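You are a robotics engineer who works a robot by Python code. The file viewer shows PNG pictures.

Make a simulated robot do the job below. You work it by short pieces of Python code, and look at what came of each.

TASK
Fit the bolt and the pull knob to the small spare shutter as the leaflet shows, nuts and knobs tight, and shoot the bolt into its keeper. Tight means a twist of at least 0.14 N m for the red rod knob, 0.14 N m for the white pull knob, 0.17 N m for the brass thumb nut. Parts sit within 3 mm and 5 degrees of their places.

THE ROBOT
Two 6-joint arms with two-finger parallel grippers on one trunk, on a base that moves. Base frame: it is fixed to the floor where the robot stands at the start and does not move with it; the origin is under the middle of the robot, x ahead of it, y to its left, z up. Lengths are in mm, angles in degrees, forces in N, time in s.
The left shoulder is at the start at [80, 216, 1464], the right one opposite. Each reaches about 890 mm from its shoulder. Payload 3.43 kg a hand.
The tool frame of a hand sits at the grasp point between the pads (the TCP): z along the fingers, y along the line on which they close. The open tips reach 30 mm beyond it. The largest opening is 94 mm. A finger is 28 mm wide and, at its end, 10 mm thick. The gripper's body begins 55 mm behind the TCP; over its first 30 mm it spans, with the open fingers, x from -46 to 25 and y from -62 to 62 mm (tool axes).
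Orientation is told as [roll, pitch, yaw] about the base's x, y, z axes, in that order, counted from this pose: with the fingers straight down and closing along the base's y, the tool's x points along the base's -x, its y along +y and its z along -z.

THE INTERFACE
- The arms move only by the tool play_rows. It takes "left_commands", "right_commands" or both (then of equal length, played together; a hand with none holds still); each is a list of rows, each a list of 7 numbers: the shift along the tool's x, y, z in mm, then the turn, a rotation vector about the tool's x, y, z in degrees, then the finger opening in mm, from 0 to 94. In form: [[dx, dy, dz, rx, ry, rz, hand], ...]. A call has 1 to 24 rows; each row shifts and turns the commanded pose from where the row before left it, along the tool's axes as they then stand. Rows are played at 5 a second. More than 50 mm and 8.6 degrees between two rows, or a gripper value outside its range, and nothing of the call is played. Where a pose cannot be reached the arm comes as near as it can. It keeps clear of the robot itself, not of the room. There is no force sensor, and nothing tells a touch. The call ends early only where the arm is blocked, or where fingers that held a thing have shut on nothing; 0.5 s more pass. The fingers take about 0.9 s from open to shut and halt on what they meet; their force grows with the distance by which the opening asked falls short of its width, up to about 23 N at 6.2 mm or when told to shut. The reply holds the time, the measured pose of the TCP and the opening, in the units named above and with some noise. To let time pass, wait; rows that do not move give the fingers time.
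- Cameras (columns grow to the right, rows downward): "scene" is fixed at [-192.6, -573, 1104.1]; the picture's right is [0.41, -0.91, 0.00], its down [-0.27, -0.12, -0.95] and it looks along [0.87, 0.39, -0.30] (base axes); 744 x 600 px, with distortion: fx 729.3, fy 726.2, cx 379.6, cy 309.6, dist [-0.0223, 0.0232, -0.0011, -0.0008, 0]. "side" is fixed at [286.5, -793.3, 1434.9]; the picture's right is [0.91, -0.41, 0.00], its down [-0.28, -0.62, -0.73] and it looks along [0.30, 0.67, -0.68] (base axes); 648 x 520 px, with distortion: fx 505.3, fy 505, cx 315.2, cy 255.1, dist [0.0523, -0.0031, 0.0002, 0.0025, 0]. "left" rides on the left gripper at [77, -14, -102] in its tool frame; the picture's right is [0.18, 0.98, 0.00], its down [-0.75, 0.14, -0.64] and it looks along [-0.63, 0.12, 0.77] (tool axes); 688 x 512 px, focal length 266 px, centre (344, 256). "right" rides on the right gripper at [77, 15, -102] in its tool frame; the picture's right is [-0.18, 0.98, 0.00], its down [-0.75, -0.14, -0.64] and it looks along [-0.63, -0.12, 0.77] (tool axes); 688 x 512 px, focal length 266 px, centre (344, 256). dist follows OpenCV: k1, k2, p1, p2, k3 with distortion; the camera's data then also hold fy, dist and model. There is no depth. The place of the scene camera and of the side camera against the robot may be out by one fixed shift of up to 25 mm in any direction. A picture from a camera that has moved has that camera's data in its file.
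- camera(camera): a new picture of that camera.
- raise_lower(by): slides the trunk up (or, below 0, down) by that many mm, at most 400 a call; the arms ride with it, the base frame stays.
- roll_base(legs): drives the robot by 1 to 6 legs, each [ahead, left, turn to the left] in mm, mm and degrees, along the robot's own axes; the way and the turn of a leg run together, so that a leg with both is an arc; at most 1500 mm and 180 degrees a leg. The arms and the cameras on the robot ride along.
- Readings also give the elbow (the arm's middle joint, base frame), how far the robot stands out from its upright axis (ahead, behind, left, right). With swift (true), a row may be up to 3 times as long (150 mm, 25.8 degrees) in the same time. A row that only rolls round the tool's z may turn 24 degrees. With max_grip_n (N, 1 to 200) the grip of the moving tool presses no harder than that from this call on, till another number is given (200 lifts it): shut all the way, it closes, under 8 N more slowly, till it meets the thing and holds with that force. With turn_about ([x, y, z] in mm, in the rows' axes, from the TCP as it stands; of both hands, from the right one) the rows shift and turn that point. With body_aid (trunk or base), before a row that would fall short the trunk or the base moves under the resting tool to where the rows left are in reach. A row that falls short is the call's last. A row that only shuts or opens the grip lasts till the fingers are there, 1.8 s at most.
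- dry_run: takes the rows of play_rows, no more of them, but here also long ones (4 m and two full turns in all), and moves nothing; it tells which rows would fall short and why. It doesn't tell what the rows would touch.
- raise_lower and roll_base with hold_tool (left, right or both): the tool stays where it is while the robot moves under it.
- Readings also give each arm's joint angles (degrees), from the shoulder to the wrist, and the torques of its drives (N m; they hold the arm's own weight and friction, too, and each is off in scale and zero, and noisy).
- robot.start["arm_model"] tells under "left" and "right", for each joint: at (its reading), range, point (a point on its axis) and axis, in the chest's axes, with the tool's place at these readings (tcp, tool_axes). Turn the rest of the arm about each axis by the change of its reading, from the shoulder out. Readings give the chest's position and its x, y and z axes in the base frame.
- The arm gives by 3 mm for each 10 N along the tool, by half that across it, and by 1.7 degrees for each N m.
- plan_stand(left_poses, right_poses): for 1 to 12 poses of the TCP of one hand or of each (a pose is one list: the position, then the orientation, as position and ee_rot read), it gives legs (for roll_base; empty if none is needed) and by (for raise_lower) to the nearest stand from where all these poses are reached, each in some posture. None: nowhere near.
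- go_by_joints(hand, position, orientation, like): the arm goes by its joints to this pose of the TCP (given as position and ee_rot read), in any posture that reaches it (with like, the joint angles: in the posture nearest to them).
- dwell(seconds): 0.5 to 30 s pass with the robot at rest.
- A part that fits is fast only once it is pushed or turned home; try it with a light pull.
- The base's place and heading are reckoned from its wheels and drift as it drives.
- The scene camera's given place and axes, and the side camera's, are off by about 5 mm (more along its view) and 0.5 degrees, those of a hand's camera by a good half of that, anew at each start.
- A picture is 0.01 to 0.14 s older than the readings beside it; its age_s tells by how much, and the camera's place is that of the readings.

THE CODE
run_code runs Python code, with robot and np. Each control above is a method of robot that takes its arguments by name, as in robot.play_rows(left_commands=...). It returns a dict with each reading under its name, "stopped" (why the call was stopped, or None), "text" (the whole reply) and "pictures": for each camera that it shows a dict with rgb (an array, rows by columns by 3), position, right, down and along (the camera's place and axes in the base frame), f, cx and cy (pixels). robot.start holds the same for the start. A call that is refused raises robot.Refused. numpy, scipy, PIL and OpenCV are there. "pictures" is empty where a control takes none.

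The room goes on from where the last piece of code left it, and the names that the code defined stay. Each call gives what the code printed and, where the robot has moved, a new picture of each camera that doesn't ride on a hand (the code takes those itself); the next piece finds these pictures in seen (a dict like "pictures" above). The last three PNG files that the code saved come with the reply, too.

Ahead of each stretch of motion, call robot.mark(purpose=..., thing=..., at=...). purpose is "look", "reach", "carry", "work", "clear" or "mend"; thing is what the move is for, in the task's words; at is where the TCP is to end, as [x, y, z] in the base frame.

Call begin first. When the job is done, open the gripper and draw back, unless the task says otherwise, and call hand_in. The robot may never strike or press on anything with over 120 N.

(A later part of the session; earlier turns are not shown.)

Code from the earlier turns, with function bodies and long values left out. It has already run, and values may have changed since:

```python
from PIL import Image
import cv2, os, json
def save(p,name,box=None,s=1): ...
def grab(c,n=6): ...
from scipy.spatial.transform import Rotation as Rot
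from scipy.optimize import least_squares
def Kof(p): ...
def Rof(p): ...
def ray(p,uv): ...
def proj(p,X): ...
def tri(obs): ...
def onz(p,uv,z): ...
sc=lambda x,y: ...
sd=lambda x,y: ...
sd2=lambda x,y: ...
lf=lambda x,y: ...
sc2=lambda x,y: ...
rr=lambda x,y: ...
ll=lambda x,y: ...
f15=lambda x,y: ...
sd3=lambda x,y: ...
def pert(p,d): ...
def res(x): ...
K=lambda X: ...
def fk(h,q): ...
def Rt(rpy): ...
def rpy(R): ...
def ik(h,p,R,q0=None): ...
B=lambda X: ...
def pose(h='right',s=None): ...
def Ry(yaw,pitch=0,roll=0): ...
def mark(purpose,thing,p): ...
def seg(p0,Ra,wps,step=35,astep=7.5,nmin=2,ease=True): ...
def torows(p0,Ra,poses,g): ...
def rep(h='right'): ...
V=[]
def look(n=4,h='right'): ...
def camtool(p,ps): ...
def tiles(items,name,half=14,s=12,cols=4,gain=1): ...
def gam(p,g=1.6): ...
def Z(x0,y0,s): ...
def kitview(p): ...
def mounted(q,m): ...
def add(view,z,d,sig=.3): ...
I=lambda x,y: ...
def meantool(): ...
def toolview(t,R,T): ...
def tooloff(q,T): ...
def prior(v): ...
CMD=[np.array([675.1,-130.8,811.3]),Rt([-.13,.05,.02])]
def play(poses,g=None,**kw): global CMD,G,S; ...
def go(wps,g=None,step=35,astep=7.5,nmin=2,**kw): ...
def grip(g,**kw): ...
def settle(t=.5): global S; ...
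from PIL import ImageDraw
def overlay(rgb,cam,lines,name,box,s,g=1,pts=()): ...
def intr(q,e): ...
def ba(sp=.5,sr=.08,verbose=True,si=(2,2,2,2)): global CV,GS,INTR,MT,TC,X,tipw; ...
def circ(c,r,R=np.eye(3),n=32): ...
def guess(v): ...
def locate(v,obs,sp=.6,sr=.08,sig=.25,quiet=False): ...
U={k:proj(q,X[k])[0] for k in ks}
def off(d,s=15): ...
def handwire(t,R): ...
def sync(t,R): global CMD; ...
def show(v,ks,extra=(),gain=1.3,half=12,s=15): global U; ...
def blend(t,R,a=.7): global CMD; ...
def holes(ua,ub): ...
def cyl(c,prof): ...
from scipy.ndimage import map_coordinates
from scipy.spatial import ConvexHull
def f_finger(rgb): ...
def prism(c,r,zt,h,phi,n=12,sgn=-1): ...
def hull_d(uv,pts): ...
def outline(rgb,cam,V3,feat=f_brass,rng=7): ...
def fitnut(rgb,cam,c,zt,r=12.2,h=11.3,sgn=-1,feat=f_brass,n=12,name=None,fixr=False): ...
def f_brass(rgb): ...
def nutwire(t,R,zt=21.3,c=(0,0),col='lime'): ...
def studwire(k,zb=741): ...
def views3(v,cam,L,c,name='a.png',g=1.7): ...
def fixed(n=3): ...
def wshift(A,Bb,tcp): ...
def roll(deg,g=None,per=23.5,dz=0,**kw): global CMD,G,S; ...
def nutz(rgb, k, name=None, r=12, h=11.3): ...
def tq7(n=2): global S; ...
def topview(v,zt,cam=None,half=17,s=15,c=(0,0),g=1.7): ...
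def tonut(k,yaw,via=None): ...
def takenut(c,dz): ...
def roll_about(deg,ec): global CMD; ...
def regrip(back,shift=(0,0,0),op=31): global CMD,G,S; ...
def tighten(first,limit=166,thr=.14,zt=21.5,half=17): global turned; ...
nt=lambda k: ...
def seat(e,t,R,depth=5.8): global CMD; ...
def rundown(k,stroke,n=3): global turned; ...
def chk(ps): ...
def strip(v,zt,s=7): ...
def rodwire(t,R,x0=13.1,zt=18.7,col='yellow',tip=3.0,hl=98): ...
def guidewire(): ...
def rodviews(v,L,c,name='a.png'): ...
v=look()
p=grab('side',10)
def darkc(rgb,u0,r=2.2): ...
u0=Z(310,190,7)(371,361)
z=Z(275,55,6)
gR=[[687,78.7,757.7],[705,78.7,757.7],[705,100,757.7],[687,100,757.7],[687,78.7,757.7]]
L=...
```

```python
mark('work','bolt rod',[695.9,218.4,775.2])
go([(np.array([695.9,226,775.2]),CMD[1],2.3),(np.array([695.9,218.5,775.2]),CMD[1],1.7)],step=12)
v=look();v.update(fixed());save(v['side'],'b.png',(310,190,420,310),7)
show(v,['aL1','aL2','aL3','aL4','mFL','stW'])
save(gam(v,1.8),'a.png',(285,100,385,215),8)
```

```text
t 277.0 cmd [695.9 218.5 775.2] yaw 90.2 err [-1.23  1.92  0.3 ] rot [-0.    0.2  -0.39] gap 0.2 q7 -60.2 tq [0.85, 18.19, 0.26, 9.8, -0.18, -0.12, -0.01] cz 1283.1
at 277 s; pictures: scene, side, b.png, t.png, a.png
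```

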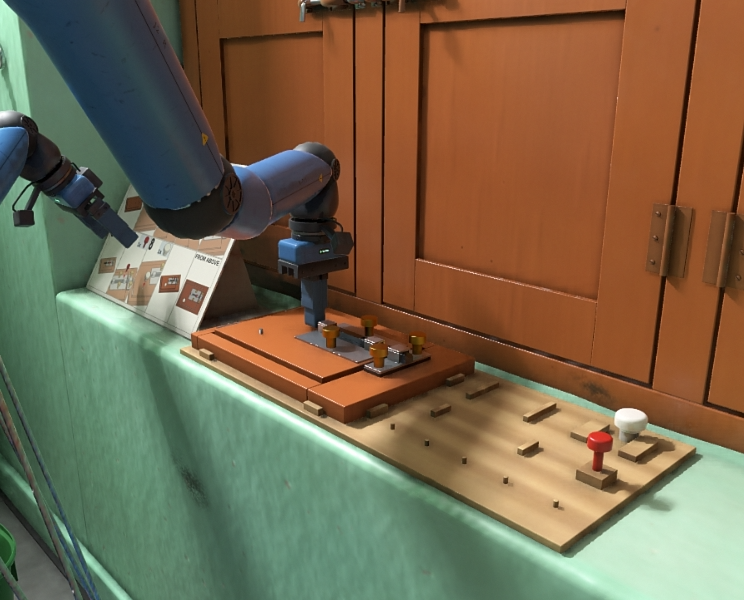

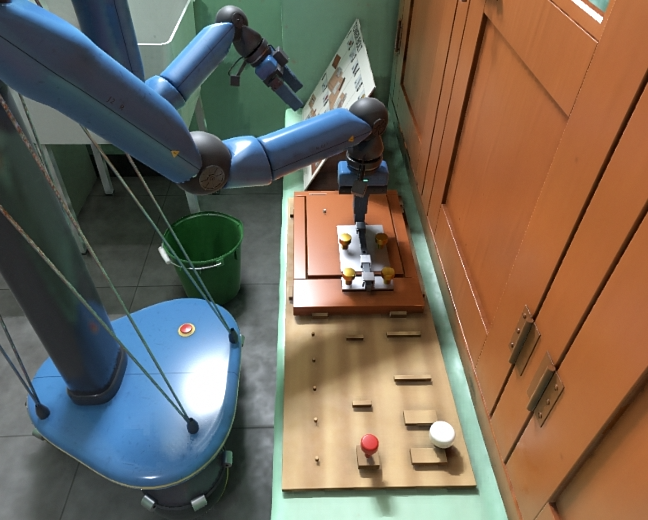

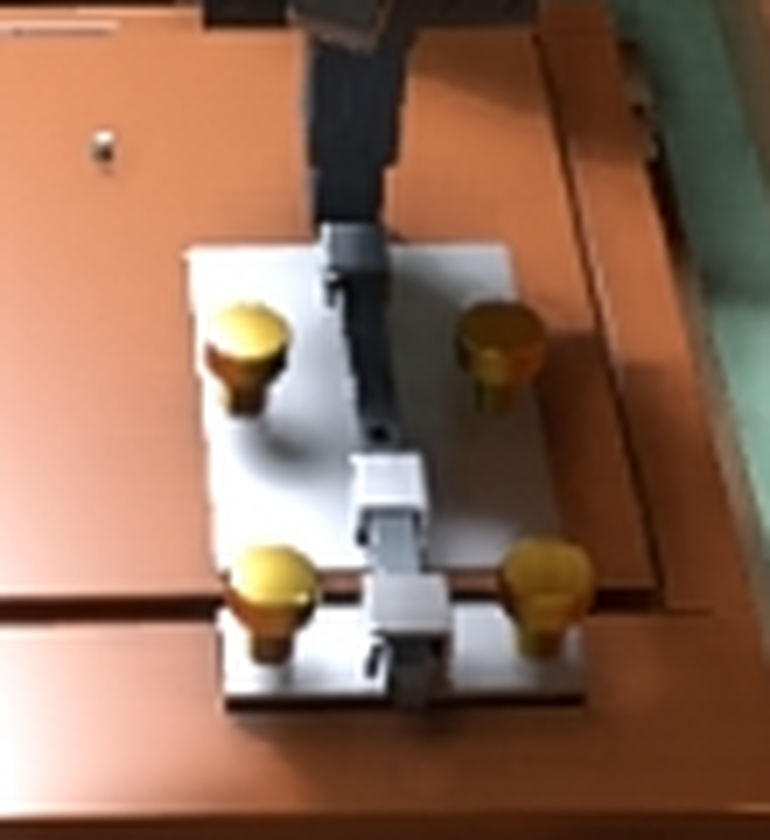

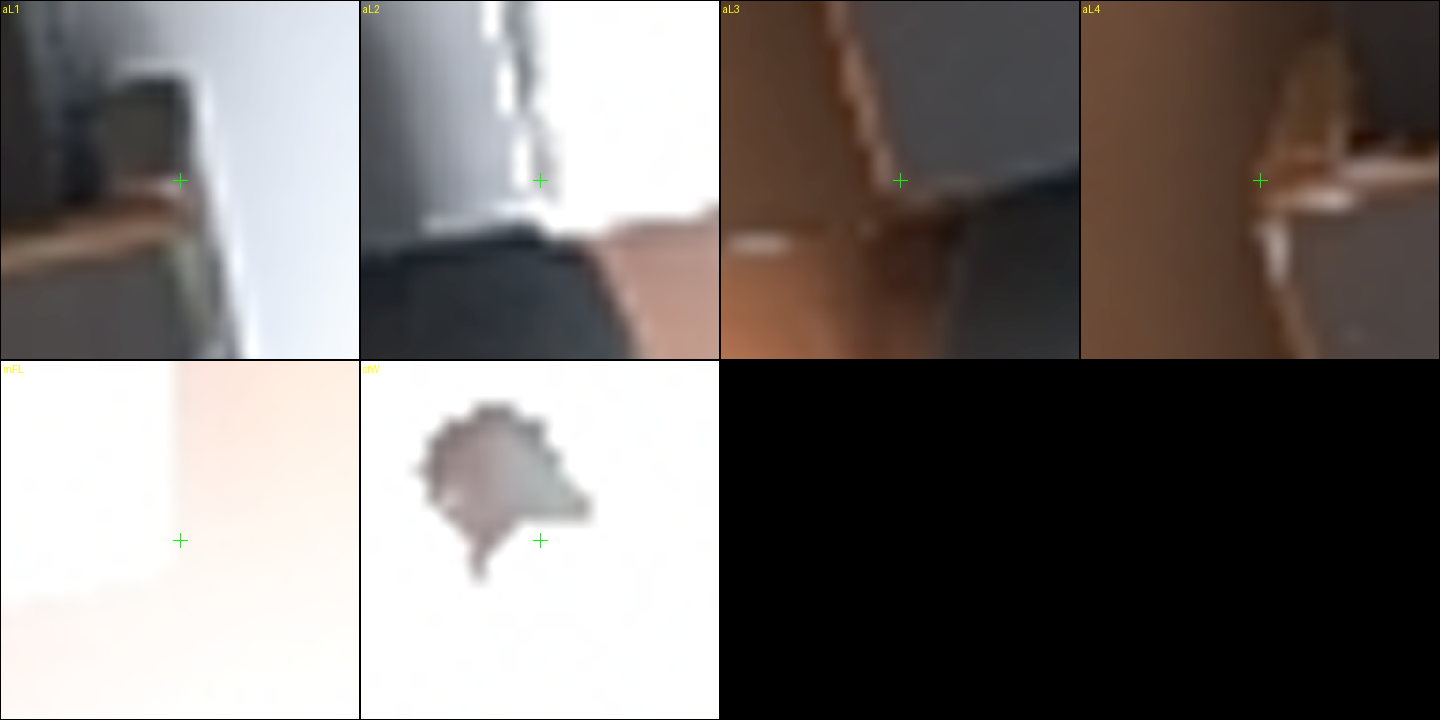

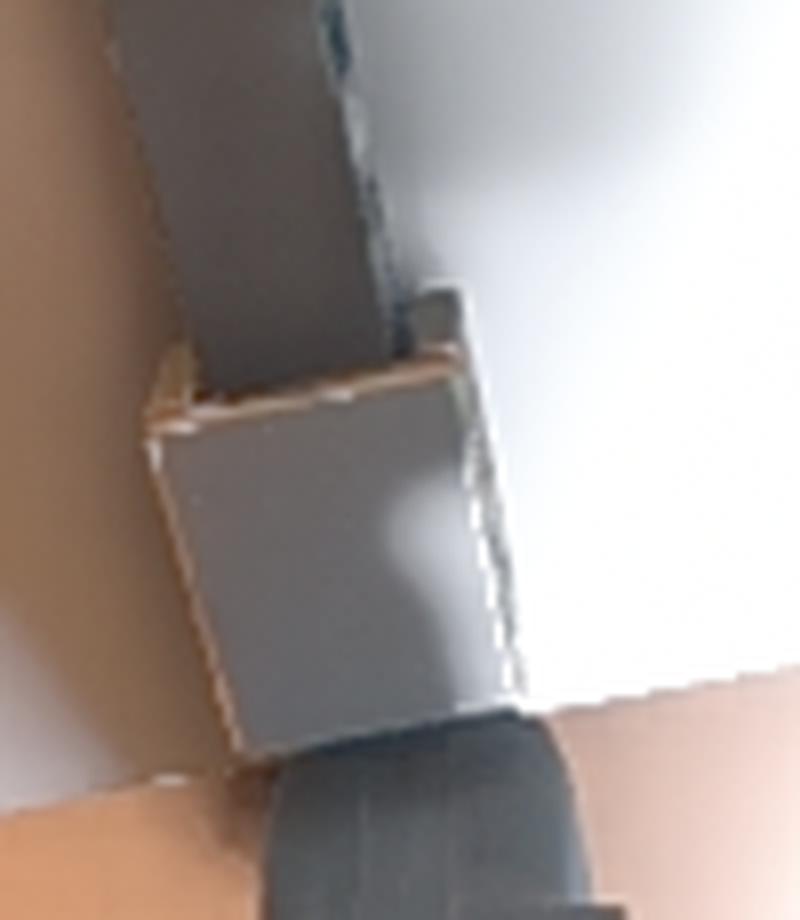

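```python
t,R=locate(v,off({'aL1':(0,40),'aL2':(-6,38),'aL3':(-6,26),'aL4':(-4,30),'mFL':(-3,35)}))
print('rod centre',141.3+t[1]-250.12)
p=grab('side',10);u0=Z(310,190,7)(380,433);darkc(p['rgb'],u0);print(u0,onz(CV['side'],u0,753.9))
ps=grab('scene',10)
def knobwire(c,r,h,rs,hs,col='lime'):
    c=np.array(c,float);return [(circ(c,r),col),(circ(c-[0,0,h],r),col),(circ(c-[0,0,hs],rs),'cyan')]
L=knobwire(X['red'],12.5,12,5,39)+knobwire(X['white'],18,14,9,31)
overlay(p['rgb'],CV['side'],L,'b.png',(345,405,475,480),9,1.1)
overlay(ps['rgb'],CV['scene'],L,'c.png',(565,395,675,495),10,1.1);
for w in V:
    u=proj(guess(w),X['red'])[0];d=np.linalg.norm(w['position']-X['red'])
    if 0<u[0]<688 and 0<u[1]<300 and d<300: print(w['id'],u,d,w['pose'][0],rpy(w['pose'][1]))
```

```text
tool [695.04 220.21 774.73] [ 0.22  0.09 89.9 ] minus cmd [-0.86  1.71 -0.47] d [-0.25 -0.75 -0.62 -0.05 -0.02  0.08] res [-0.23 -0.23  0.13 -0.33  0.14  0.38  0.04  0.32 -0.07 -0.17]
rod centre 111.38536900099086
[[133  36  30  33  33  28  37  51  52]
 [145  50  40  40  39  33  36  49  51]
 [155  73  56  46  42  39  37  47  51]
 [163 103  68  60  46  51  47  47  50]
 [160 111  59  22  13  46  61  47  47]
 [153 120  69  23  11  34  61  45  45]
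 [143 125  92  63  55  61  60  41  42]
 [149 141 107 113 114 106  94  85  93]
 [241 244 225 229 227 216 200 207 210]] 364 251
(363.7857142857143, 251.35714285714286) [696.02 112.17 753.9 ]
1 [130.03 214.48] 229.79378526964635 [ 674.56 -131.6   812.1 ] [-0.2   0.    0.01]
2 [224.2  199.63] 263.1233040979371 [ 692.5  -228.96  769.  ] [0.1  0.1  0.61]
3 [203.31 219.96] 253.24006946310075 [ 692.53 -226.45  750.1 ] [0.1  0.   0.61]
4 [202.35 219.3 ] 252.95576529457225 [ 692.86 -226.2   750.1 ] [0.1  0.   0.61]
5 [207.27 177.24] 260.95974647231805 [ 691.58 -204.07  805.8 ] [-0.3   0.1   0.71]
at 277 s; pictures: b.png, c.png
```

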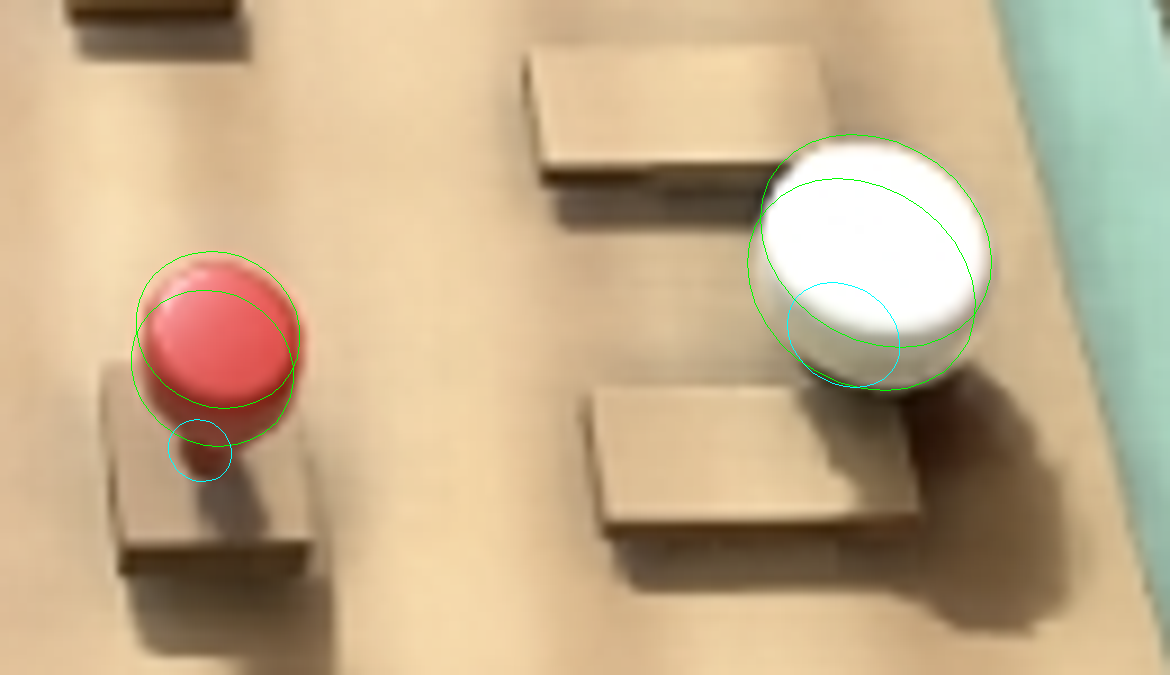

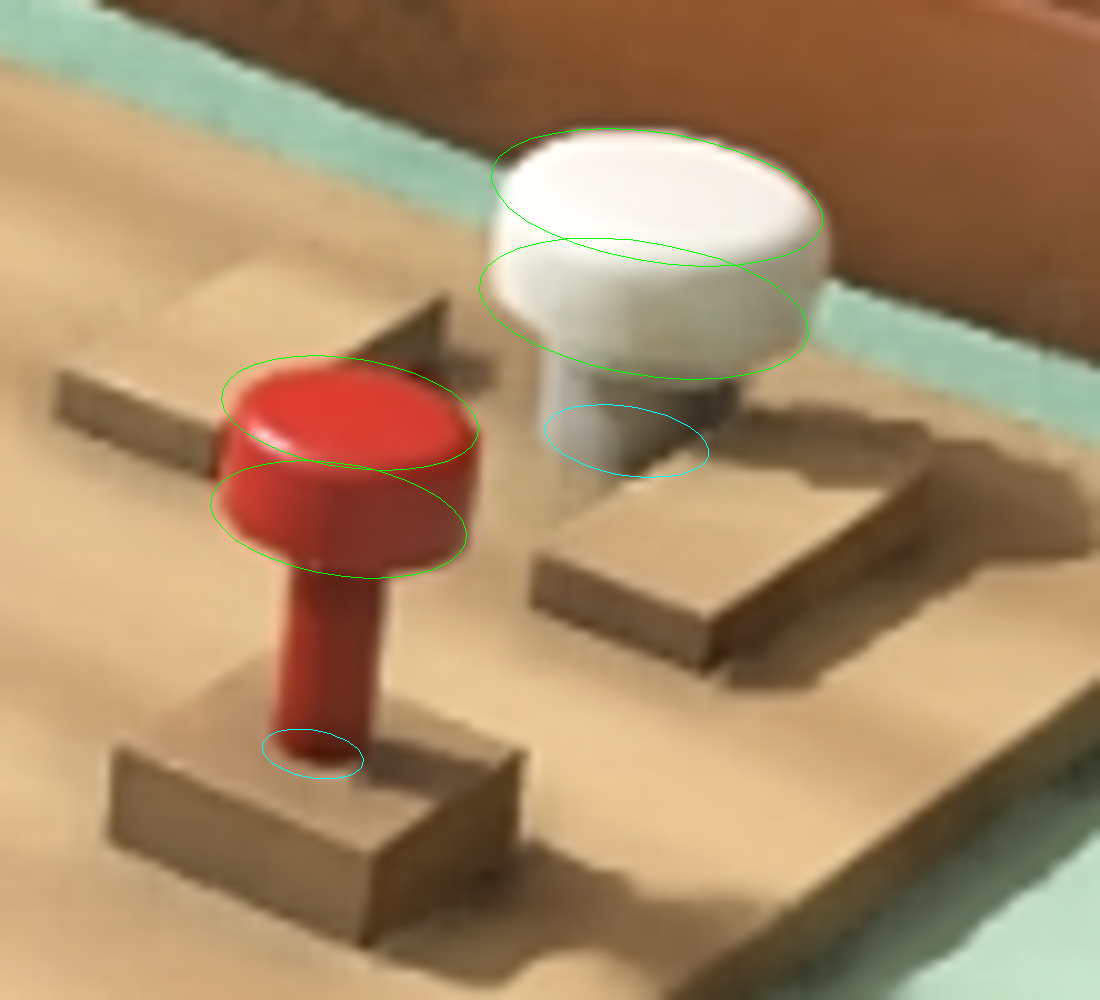

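```python
def f_red(rgb):
    a=rgb.astype(float);return .60-a[...,1]/(a[...,0]+1)
def head(c,r,h,b,Rr=np.eye(3),n=40):
    """rounded cylinder, top centre c, axis up = Rr[:,2]"""
    P=[]
    for a in np.radians([0,30,60,90]):
        for zz in(-b+b*np.sin(a),-h+b-b*np.sin(a)): P.append(circ(np.array(c)+Rr[:,2]*zz,r-b+b*np.cos(a),Rr,n))
    return np.vstack(P)
def cyl(c,r,z0,z1,Rr=np.eye(3)): return np.vstack([circ(np.array(c)-Rr[:,2]*z0,r,Rr),circ(np.array(c)-Rr[:,2]*z1,r,Rr)])
def contour(rgb,feat,u,half,s=6):
    x0,y0=int(u[0])-half,int(u[1])-half;F=cv2.resize(feat(rgb)[y0:y0+2*half,x0:x0+2*half],None,fx=s,fy=s,interpolation=cv2.INTER_LINEAR)
    cs,_=cv2.findContours((F>0).astype(np.uint8),cv2.RETR_EXTERNAL,cv2.CHAIN_APPROX_NONE)
    c=max(cs,key=lambda c:cv2.pointPolygonTest(c,(half*s,half*s),True))[::3,0,:];return (c+.5)/s-.5+[x0,y0]
def drawh(rgb,cam,bodies,box,s,g=1.2,pts=None,cols=('lime','cyan','yellow')):
    im=overlay(rgb,cam,[],None,box,s,g);d=ImageDraw.Draw(im)
    for P,col in zip(bodies,cols):
        uv=proj(cam,P);h=(uv[ConvexHull(uv).vertices]+.5-box[:2])*s;d.line([tuple(x) for x in np.r_[h,h[:1]]],fill=col)
    if pts is not None:
        for q in (pts+.5-box[:2])*s: d.point(tuple(q),fill='blue')
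    return np.array(im)
vw=[(ps['rgb'],CV['scene']),(p['rgb'],CV['side'])]
cts=[contour(r,f_red,proj(c,X['red']-[0,0,8])[0],42) for r,c in vw]
bod=lambda x:[head(x[:3],x[3],x[4],2.0),cyl(x[:3],x[5],8,x[6])]
f=lambda x:np.concatenate([np.min([hull_d(proj(c,P),ct) for P in bod(x)],0) for (r,c),ct in zip(vw,cts)])
s=least_squares(f,np.r_[665,-282,758.5,12.3,12,5,37],loss='cauchy',f_scale=.4);print(s.x,np.median(abs(s.fun)));xr=s.x
ims=[]
for (r,c),ct in zip(vw,cts):
    u=proj(c,X['red']-[0,0,15])[0].astype(int);ims.append(drawh(r,c,bod(s.x),(u[0]-25,u[1]-28,u[0]+25,u[1]+28),10,1.1,ct))
w=V[1];c=w.get('cam',guess(w));u=proj(c,X['red']-[0,0,15])[0].astype(int);ims.append(drawh(w['rgb'],c,bod(s.x),(u[0]-45,u[1]-40,u[0]+45,u[1]+40),7))
Image.fromarray(np.hstack(ims)).save('a.png')
```

```text
[ 665.74 -281.44  758.88   11.84   13.18    4.54   38.07] 0.16538847873999885
at 277 s; pictures: a.png
```

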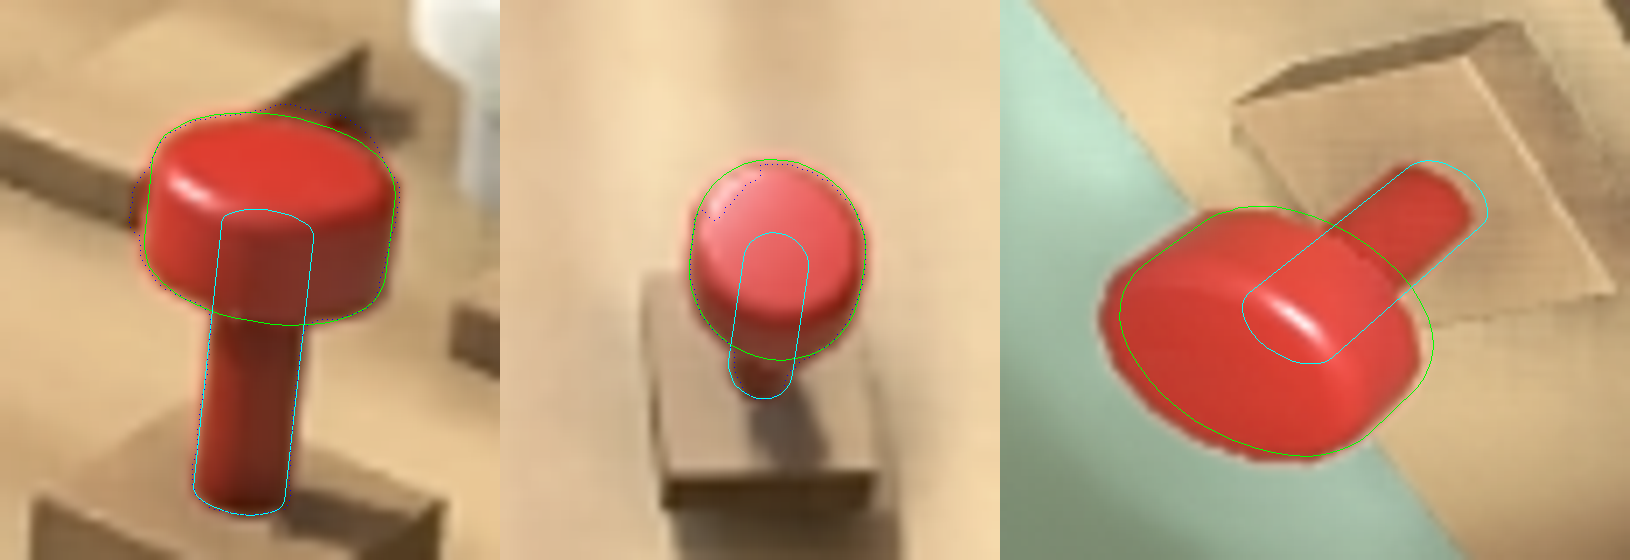

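```python
X['red']=xr[:3].copy()
go([(np.array([695.9,217.6,775.2]),CMD[1])],nmin=1)
v=look(3);show(v,['aL1','aL2','aL3','aL4']);v_end=v;U_end=dict(U)
tgt=np.array([665.7,-281.4,792.])
mark('reach','red rod knob',[665.7,-281.4,777.5])
wps=[(np.array([695.9,222,790]),CMD[1],1.2),(np.array([694,205,812]),CMD[1],1.2),(np.array([690,130,819]),Ry(90)),(np.array([667,-235,816]),Ry(90)),(np.array([665.7,-278,803]),Ry(90),1.6),(tgt,Ry(90),1.3)]
pp=seg(CMD[0],CMD[1],wps,42);chk(pp);print(len(pp))
play(pp,[0,0,0]+[42]*(len(pp)-3))
v=look();v.update(fixed());save(gam(v,1.3),'a.png',s=1.5)
```

```text
t 277.5 cmd [695.9 217.6 775.2] yaw 90.2 err [-1.45  1.54  1.2 ] rot [-0.    0.2  -0.39] gap 0.2 q7 -60.3 tq [0.83, 18.13, 0.21, 9.84, -0.19, -0.07, 0.0] cz 1283.1
q min [ -30.   17.   -0.   65.    0. -111. -118.    0.] max [ 28.  31.   0.  94.   0. -96. -61.   0.]
17
t 281.5 cmd [ 665.7 -281.4  792. ] yaw 90.0 err [-1.96  0.1   0.4 ] rot [-0.1   0.1  -0.19] gap 41.8 q7 -118.3 tq [-0.1, 16.98, 0.34, 9.52, -0.08, 0.04, 0.04] cz 1283.1
at 282 s; pictures: scene, side, t.png, a.png
```

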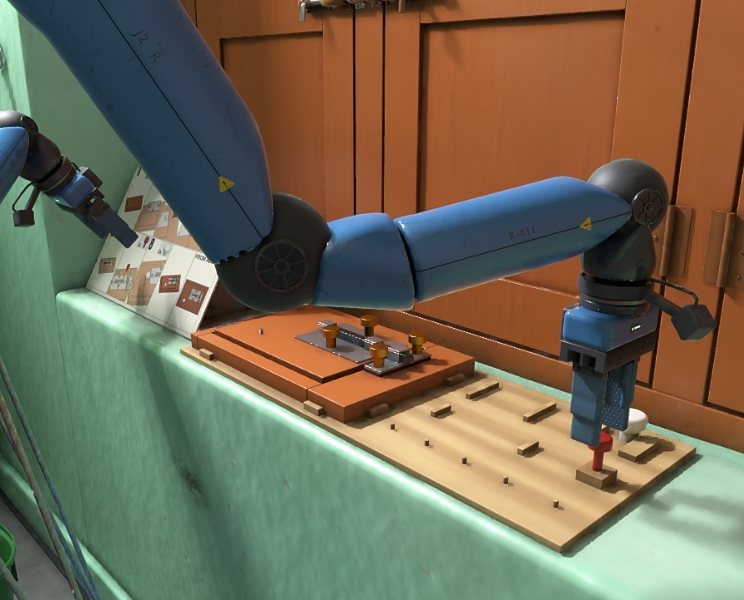

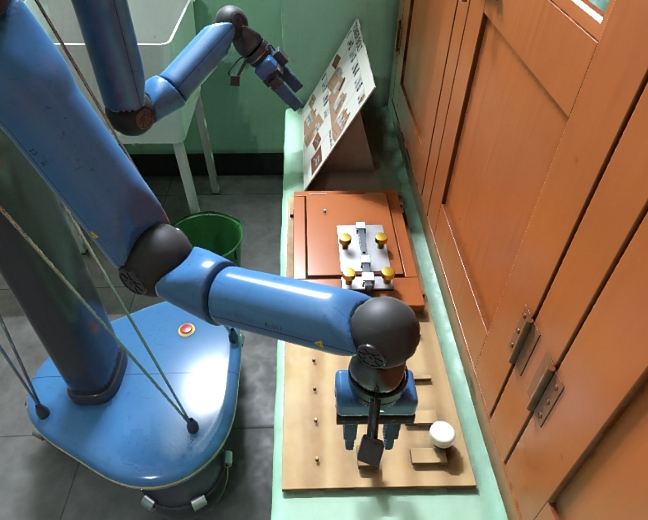

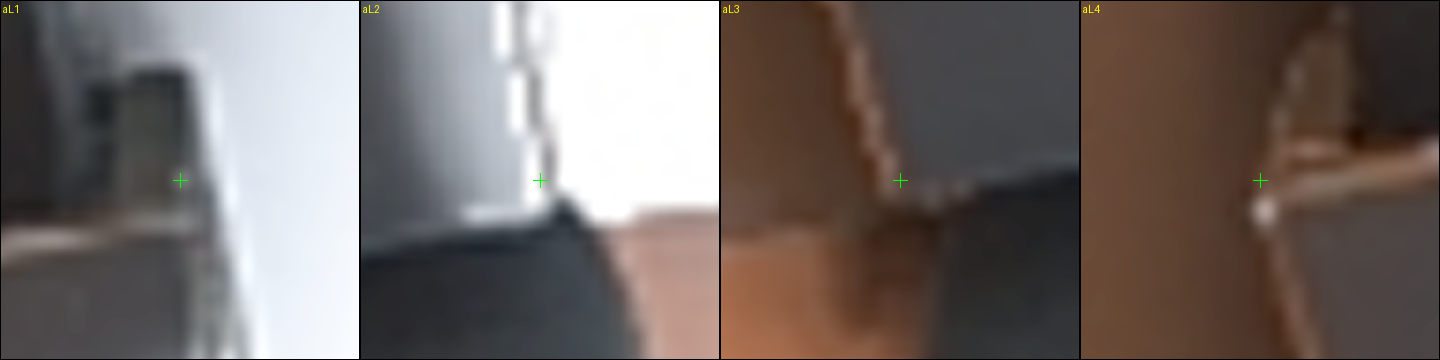

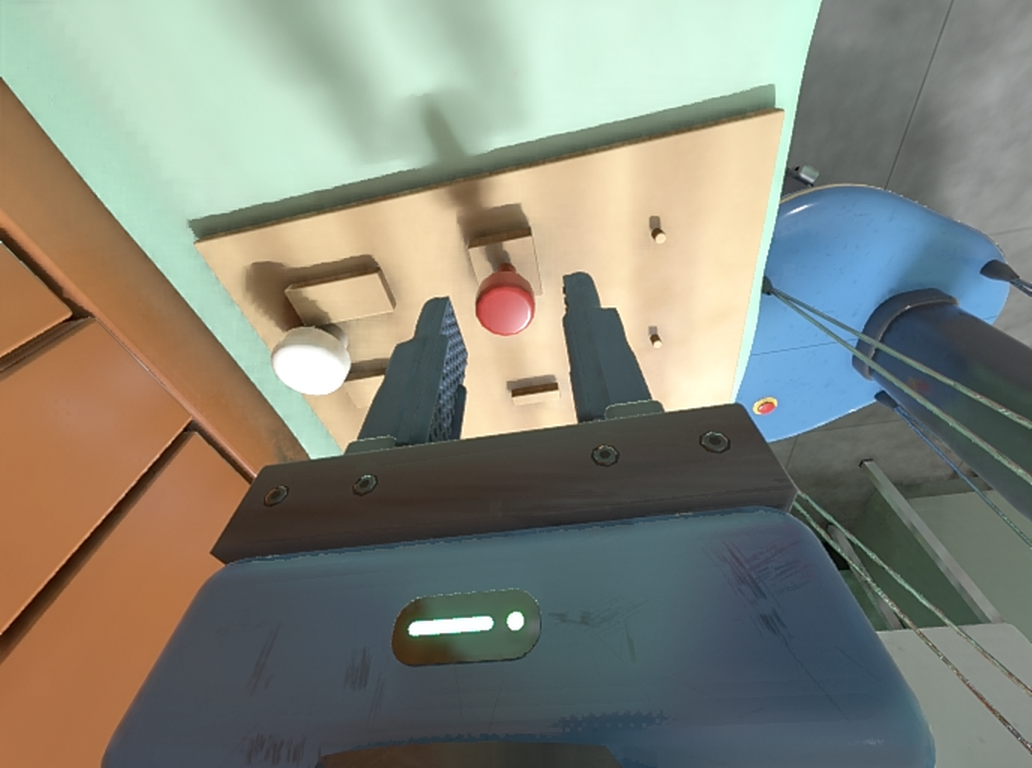

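```python
def f_red2(rgb):
    a=rgb.astype(float);return np.maximum(.6-a[...,1]/(a[...,0]+1),((a[...,0]-2*a[...,1]+a[...,2])/(a[...,0]+20)-.2))
q=guess(v);u=proj(q,X['red']-[0,0,8])[0];ct=contour(v['rgb'],f_red2,u,45)
bodk=lambda x:[head(x[:3],x[3],13.1,2.0),cyl(x[:3],4.55,8,38)]
f=lambda x:np.r_[np.min([hull_d(proj(q,P),ct) for P in bodk(x)],0),(x[2]-758.9)*20]
s=least_squares(f,np.r_[X['red'],12],loss='cauchy',f_scale=.4);print(s.x,np.median(abs(s.fun)))
t,R=tooloff(q,TC);print(t,rpy(R),'knob-tool',s.x[:3]-t)
u=u.astype(int);Image.fromarray(drawh(v['rgb'],q,bodk(s.x),(u[0]-45,u[1]-45,u[0]+45,u[1]+35),10,1.2,ct)).save('a.png')
show(v,['boardFR','boardBR'])
```

```text
[ 665.88 -282.68  761.17   11.65] 0.3529652219854711
[ 663.37 -281.44  792.33] [ 0.11  0.09 89.78] knob-tool [  2.51  -1.24 -31.16]
at 282 s; pictures: a.png, t.png
```

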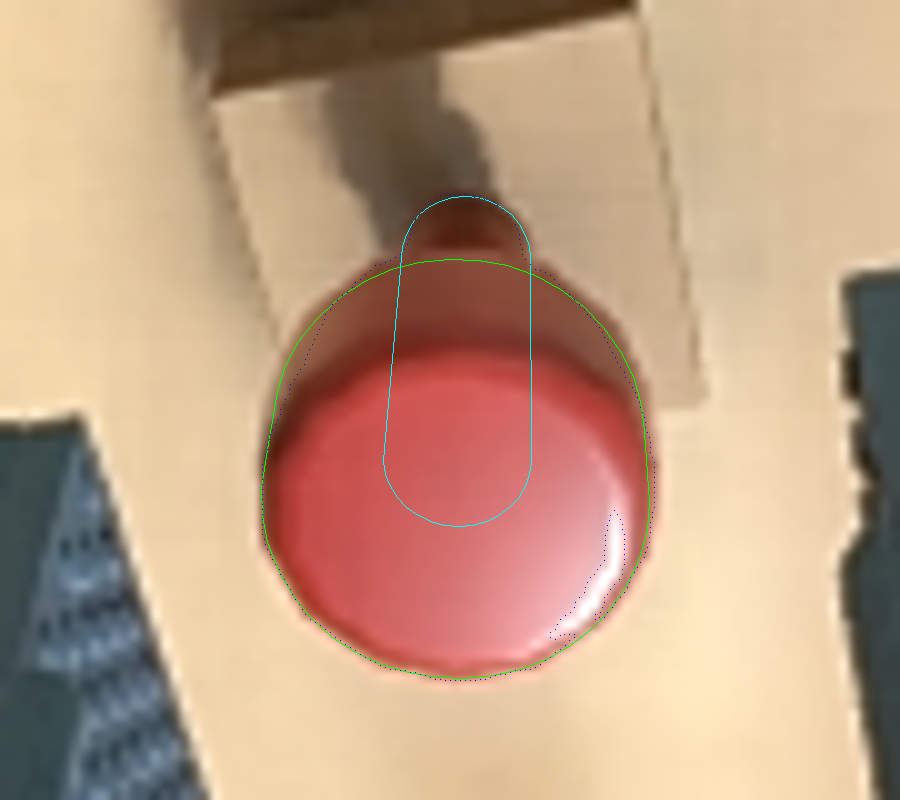

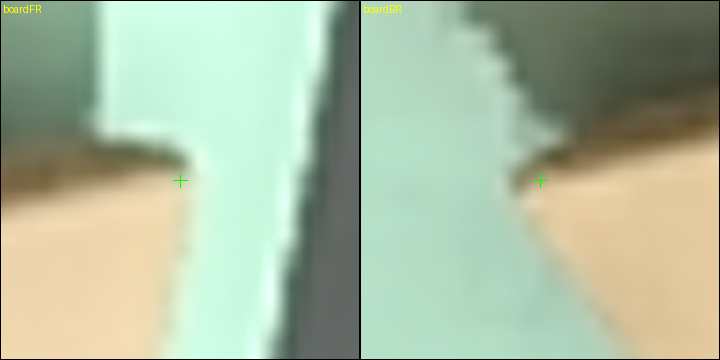

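```python
from scipy.ndimage import gaussian_filter1d
def edges(rgb,cam,bodies,rng=2.5,keep=None):
    a=(rgb/255.)**.8;Y=a@[.3,.59,.11];ch=[Y,.35*(a[...,0]-Y),.35*(a[...,2]-Y)];out=[];uvs=[proj(cam,P) for P in bodies]
    for j,uv in enumerate(uvs):
        hv=uv[ConvexHull(uv).vertices];c=hv.mean(0);hv=np.r_[hv,hv[:1]];sl=np.r_[0,np.cumsum(np.linalg.norm(np.diff(hv,axis=0),axis=1))]
        for s_ in np.arange(.3,sl[-1],.7):
            i=np.searchsorted(sl,s_)-1;d=(hv[i+1]-hv[i])/(sl[i+1]-sl[i]);p0=hv[i]+d*(s_-sl[i]);n=np.array([d[1],-d[0]]);n*=np.sign(n@(p0-c))
            if any(hull_d(o,p0[None])[0]<1.2 for k,o in enumerate(uvs) if k!=j): continue
            if keep and not keep(p0): continue
            ts=np.arange(-rng-1,rng+1.01,.1);pp=p0+ts[:,None]*n
            g=sum(gaussian_filter1d(map_coordinates(C,[pp[:,1],pp[:,0]],order=1),5,order=1)**2 for C in ch)[10:-10];k=np.argmax(g)
            if 0<k<len(g)-1 and g[k]>1.5e-6: out.append(pp[k+10])
    return np.array(out)
def fitb(views,bod,x0,sig,rngs=(3,1.8),keep=None):
    x=np.array(x0,float);sig=np.array(sig,float)
    for rng in rngs:
        E=[edges(r,c,bod(x),rng,keep) for r,c in views]
        def f(y):
            d=np.concatenate([np.min([hull_d(proj(c,P),e) for P in bod(y)],0) for (r,c),e in zip(views,E)])
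            return np.r_[np.sign(d)*np.sqrt(np.log1p((d/.35)**2))*.6,(y-x0)/sig]
        s=least_squares(f,x,diff_step=None,x_scale=np.minimum(sig,1));x=s.x
    print('fit',x.round(2),'n',[len(e) for e in E],'cost',round(s.cost,1));return x,E
def showb(views,B_,E,name='a.png',W=520,g=1.3,pad=1.5):
    ims=[]
    for (r,c),e in zip(views,E):
        uv=proj(c,np.vstack(B_));u=((uv.min(0)+uv.max(0))/2).astype(int);h=int(np.ptp(uv,axis=0).max()/2*pad)+2
        ims.append(cv2.resize(drawh(r,c,B_,(u[0]-h,u[1]-h,u[0]+h,u[1]+h),W/(2*h),g,e),(W,W)))
    Image.fromarray(np.hstack(ims)).save(name)
bod=lambda x:[head(x[:3],x[3],x[4],x[7]),cyl(x[:3],x[5],8,x[6])]
xr,E=fitb(vw,bod,np.r_[xr[:7],2],[3,3,3,1,2,1,2,1]);showb(vw,bod(xr),E,'b.png');X['red']=xr[:3].copy()
b2=lambda x:bod(np.r_[x[:4],xr[4:]]);x,E=fitb([(v['rgb'],q)],b2,xr[:4],[3,3,.02,.3]);showb([(v['rgb'],q)],b2(x),E,W=700);print(x[:3]-t)
t2,R2=locate(v,off({'boardFR':(12,-20),'boardBR':(-27,14)})+[('red',proj(q,x[:3])[0])]*2)
```

```text
fit [ 665.58 -281.78  758.55   12.21   12.73    4.67   37.66    2.09] n [152, 85] cost 12.1
fit [ 666.04 -281.78  758.55   12.24] n [188] cost 21.2
[  2.67  -0.34 -33.79]
tool [ 663.13 -280.88  791.13] [ 0.14  0.09 89.64] minus cmd [-2.57  0.52 -0.87] d [-0.36  0.61 -1.19 -0.    0.03 -0.14] res [-0.17  0.01  0.05 -0.47  0.09  0.13  0.09  0.13]
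at 282 s; pictures: b.png, a.png
```

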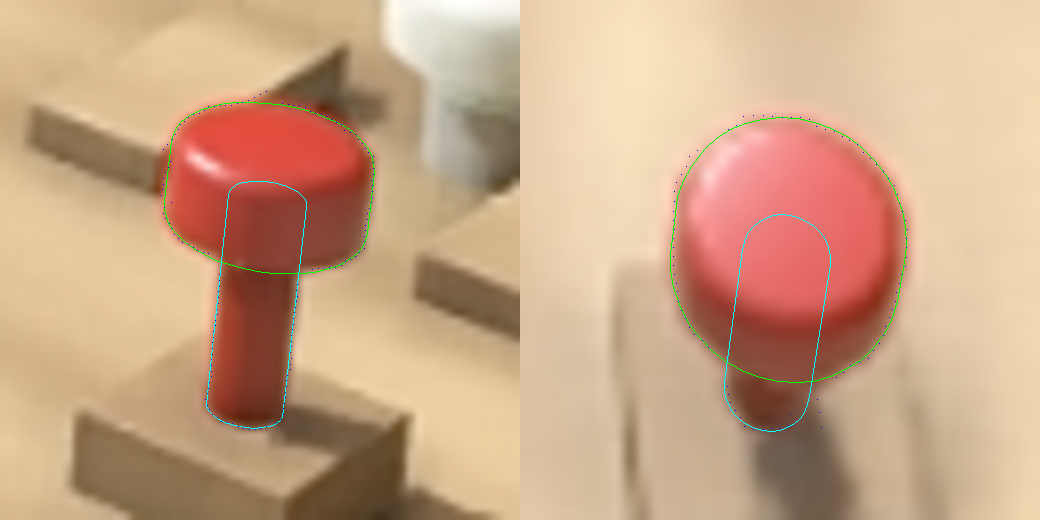

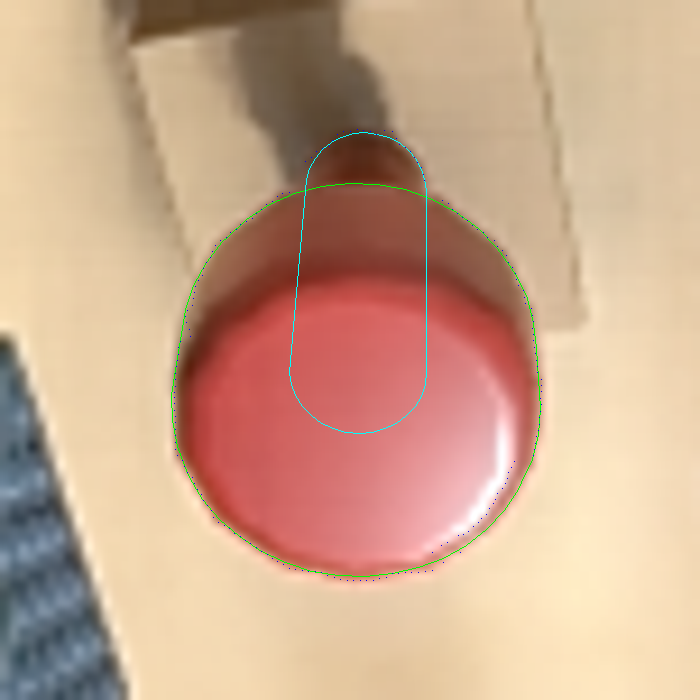

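```python
go([(np.array([667.4,-282.1,777.8]),Ry(90))],g=33,step=10)
v=look();q=guess(v);t,R=tooloff(q,TC)
x,E=fitb([(v['rgb'],q)],b2,xr[:4],[3,3,.02,.3]);showb([(v['rgb'],q)],b2(x),E,W=700,pad=2);print(x[:3]-t,t,rpy(R))
show(v,['boardFR','boardBR'])
```

```text
t 282.6 cmd [ 667.4 -282.1  777.8] yaw 90.0 err [-3.37  1.14 -0.2 ] rot [-0.1   0.1  -0.19] gap 32.8 q7 -118.2 tq [0.24, 16.98, 0.3, 9.23, -0.05, 0.08, 0.01] cz 1283.1
fit [ 665.43 -281.61  758.55   12.23] n [205] cost 18.7
[  0.42  -0.47 -19.33] [ 665.   -281.14  777.88] [ 0.14  0.05 89.75]
at 283 s; pictures: scene, side, a.png, t.png
```

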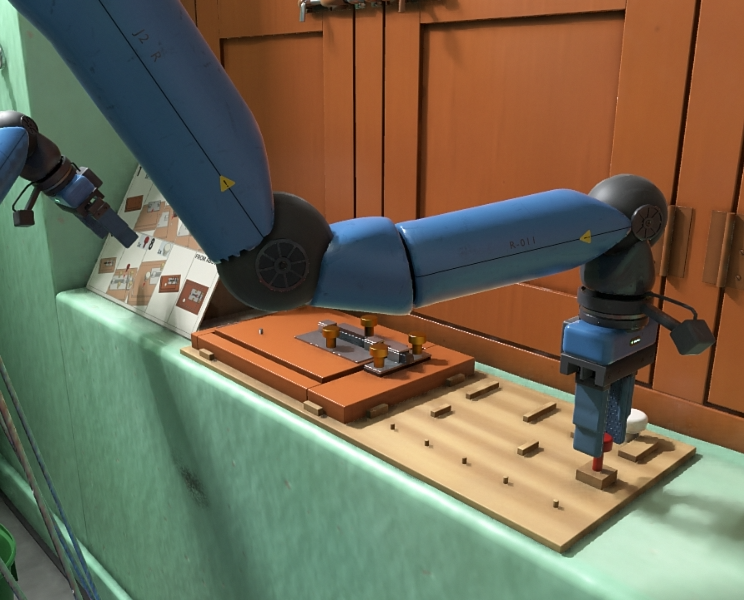

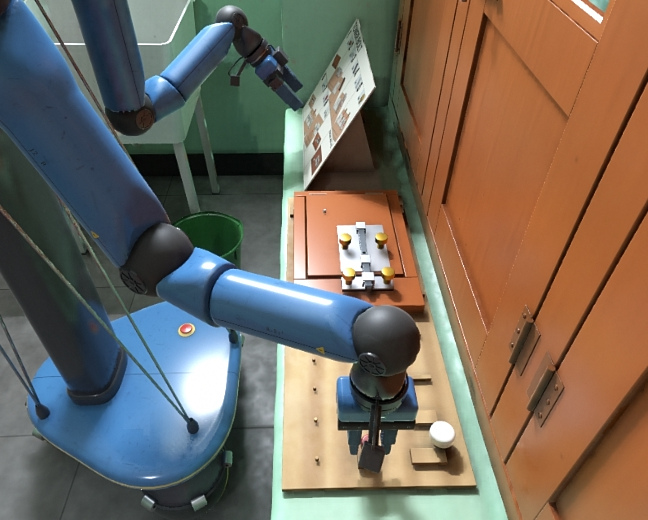

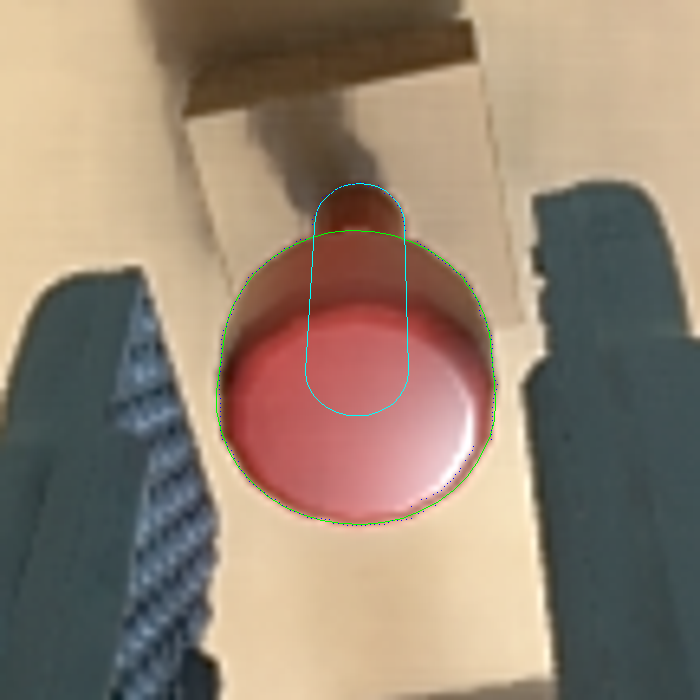

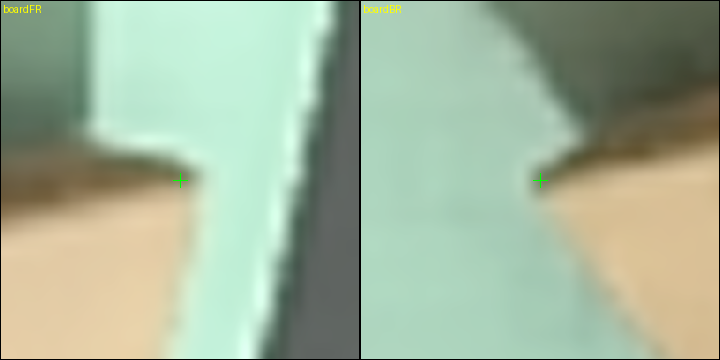

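```python
grip(0);vg=look(3)
mark('carry','red rod knob',[696.1,110.7,815])
go([(CMD[0]+[0,0,14],CMD[1],1.5),(CMD[0]+[0,0,40],CMD[1],1.5)])
v=look();v.update(fixed(8));save(v['scene'],'b.png',(560,380,640,490),9);save(gam(v,1.3),'a.png',(285,160,390,255),8)
```

```text
t 283.3 cmd [ 667.4 -282.1  777.8] yaw 90.0 err [-2.83  1.15 -0.6 ] rot [-0.1   0.1  -0.19] gap 23.1 q7 -118.2 tq [0.28, 16.4, 0.32, 9.76, -0.02, 0.01, 0.02] cz 1283.1
t 284.5 cmd [ 667.4 -282.1  817.8] yaw 90.0 err [-1.94  2.39 -1.4 ] rot [-0.1   0.1  -0.19] gap 23.1 q7 -118.2 tq [0.24, 17.3, 0.29, 9.48, -0.02, -0.03, 0.01] cz 1283.1
at 284 s; pictures: scene, side, b.png, a.png
```

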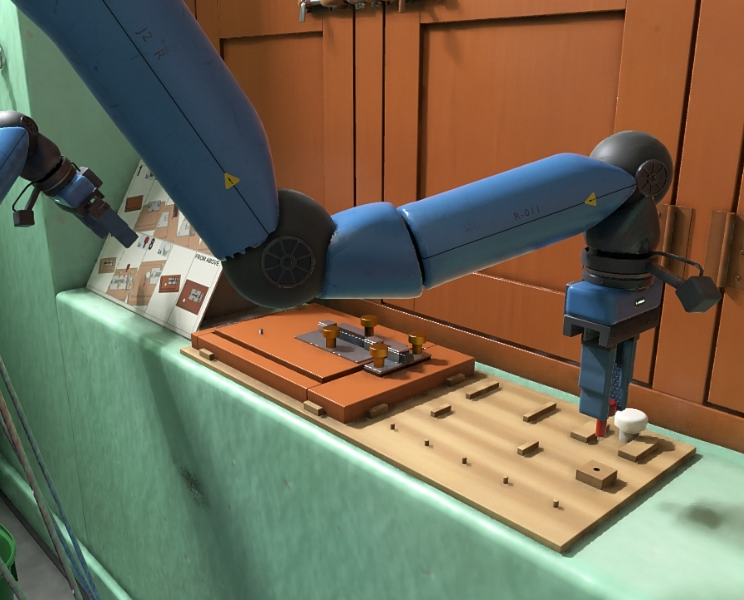

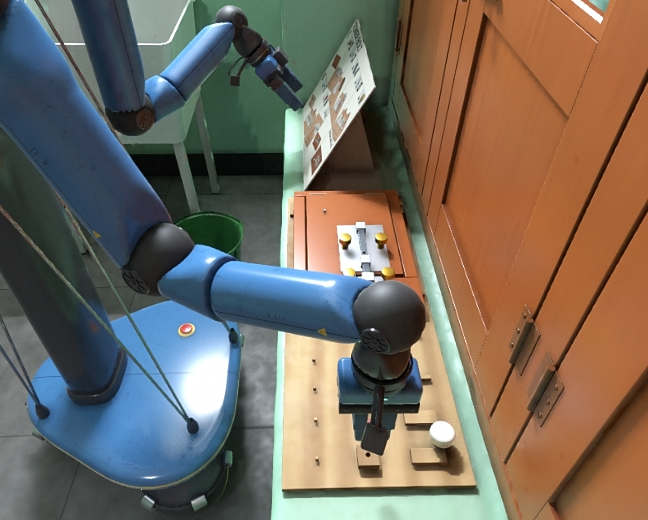

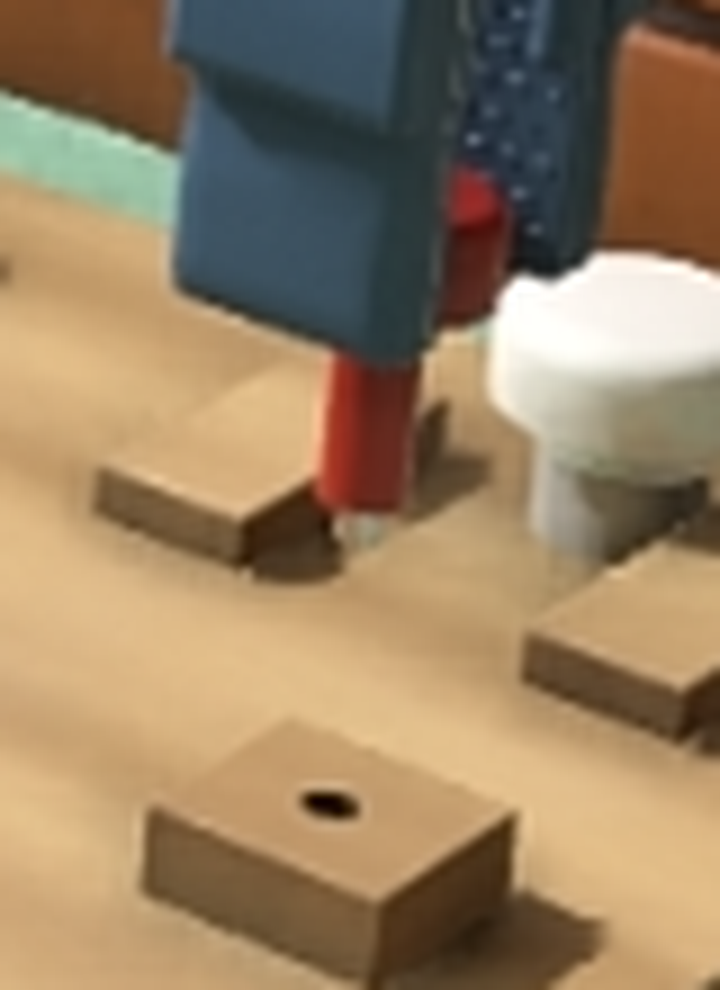

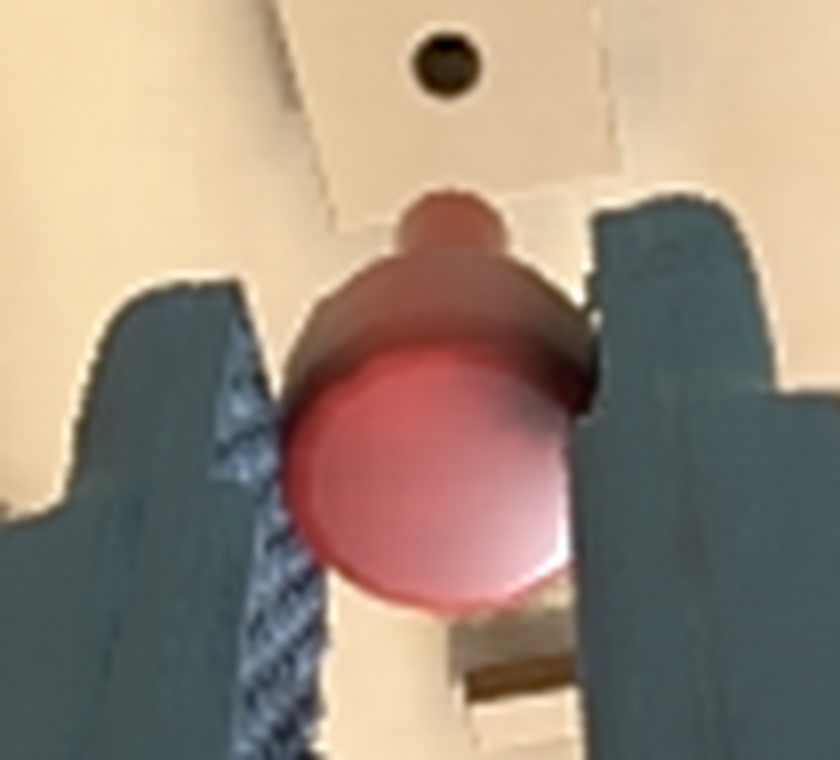

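```python
Fl=np.diag([1.,-1,-1])
def bt(x):
    Rr=Rot.from_rotvec(np.radians([x[3],x[4],0])).as_matrix()@Fl
    return [head(x[:3],12.22,xr[4],xr[7],Rr),cyl(x[:3],xr[5],8,xr[6],Rr)]
kp=lambda p:not(p[0]>353.5 and p[1]>197) and not(p[0]<325 and p[1]>209)
for w in(vg,v):
    xt,E=fitb([(w['rgb'],TC)],bt,[.5,0,19.0,0,0],[3,3,.3,2,2],keep=kp)
showb([(v['rgb'],TC)],bt(xt),E,W=700,pad=1.6)
q=guess(v);t,R=tooloff(q,TC);top=t+R@xt[:3];print(top,t)
bs=lambda x:[cyl(x[:3],xr[5],8,xr[6])]
xs,E=fitb([(v['scene'],CV['scene'])],bs,top,[1,1,1],keep=lambda p:p[1]>422)
Image.fromarray(drawh(v['scene'],CV['scene'],[head(xs,12.2,12.7,2),cyl(xs,4.67,8,37.66),cyl(xs,2.6,37.66,43)],(582,394,622,446),18,1.2,E[0])).save('b.png')
print(onz(q,Z(285,160,8)(447,65),720.9),onz(CV['scene'],Z(560,380,9)(329,803),720.9))
```

```text
fit [ 0.31  0.1  18.78  0.15  0.04] n [118] cost 9.3
fit [ 0.3  -0.02 19.   -0.06 -0.24] n [119] cost 10.8
[ 665.57 -280.38  797.66] [ 665.61 -280.06  816.66]
fit [ 665.74 -281.09  797.33] n [50] cost 7.4
[ 666.06 -280.49  720.9 ] [ 665.4  -281.23  720.9 ]
at 284 s; pictures: a.png, b.png
```

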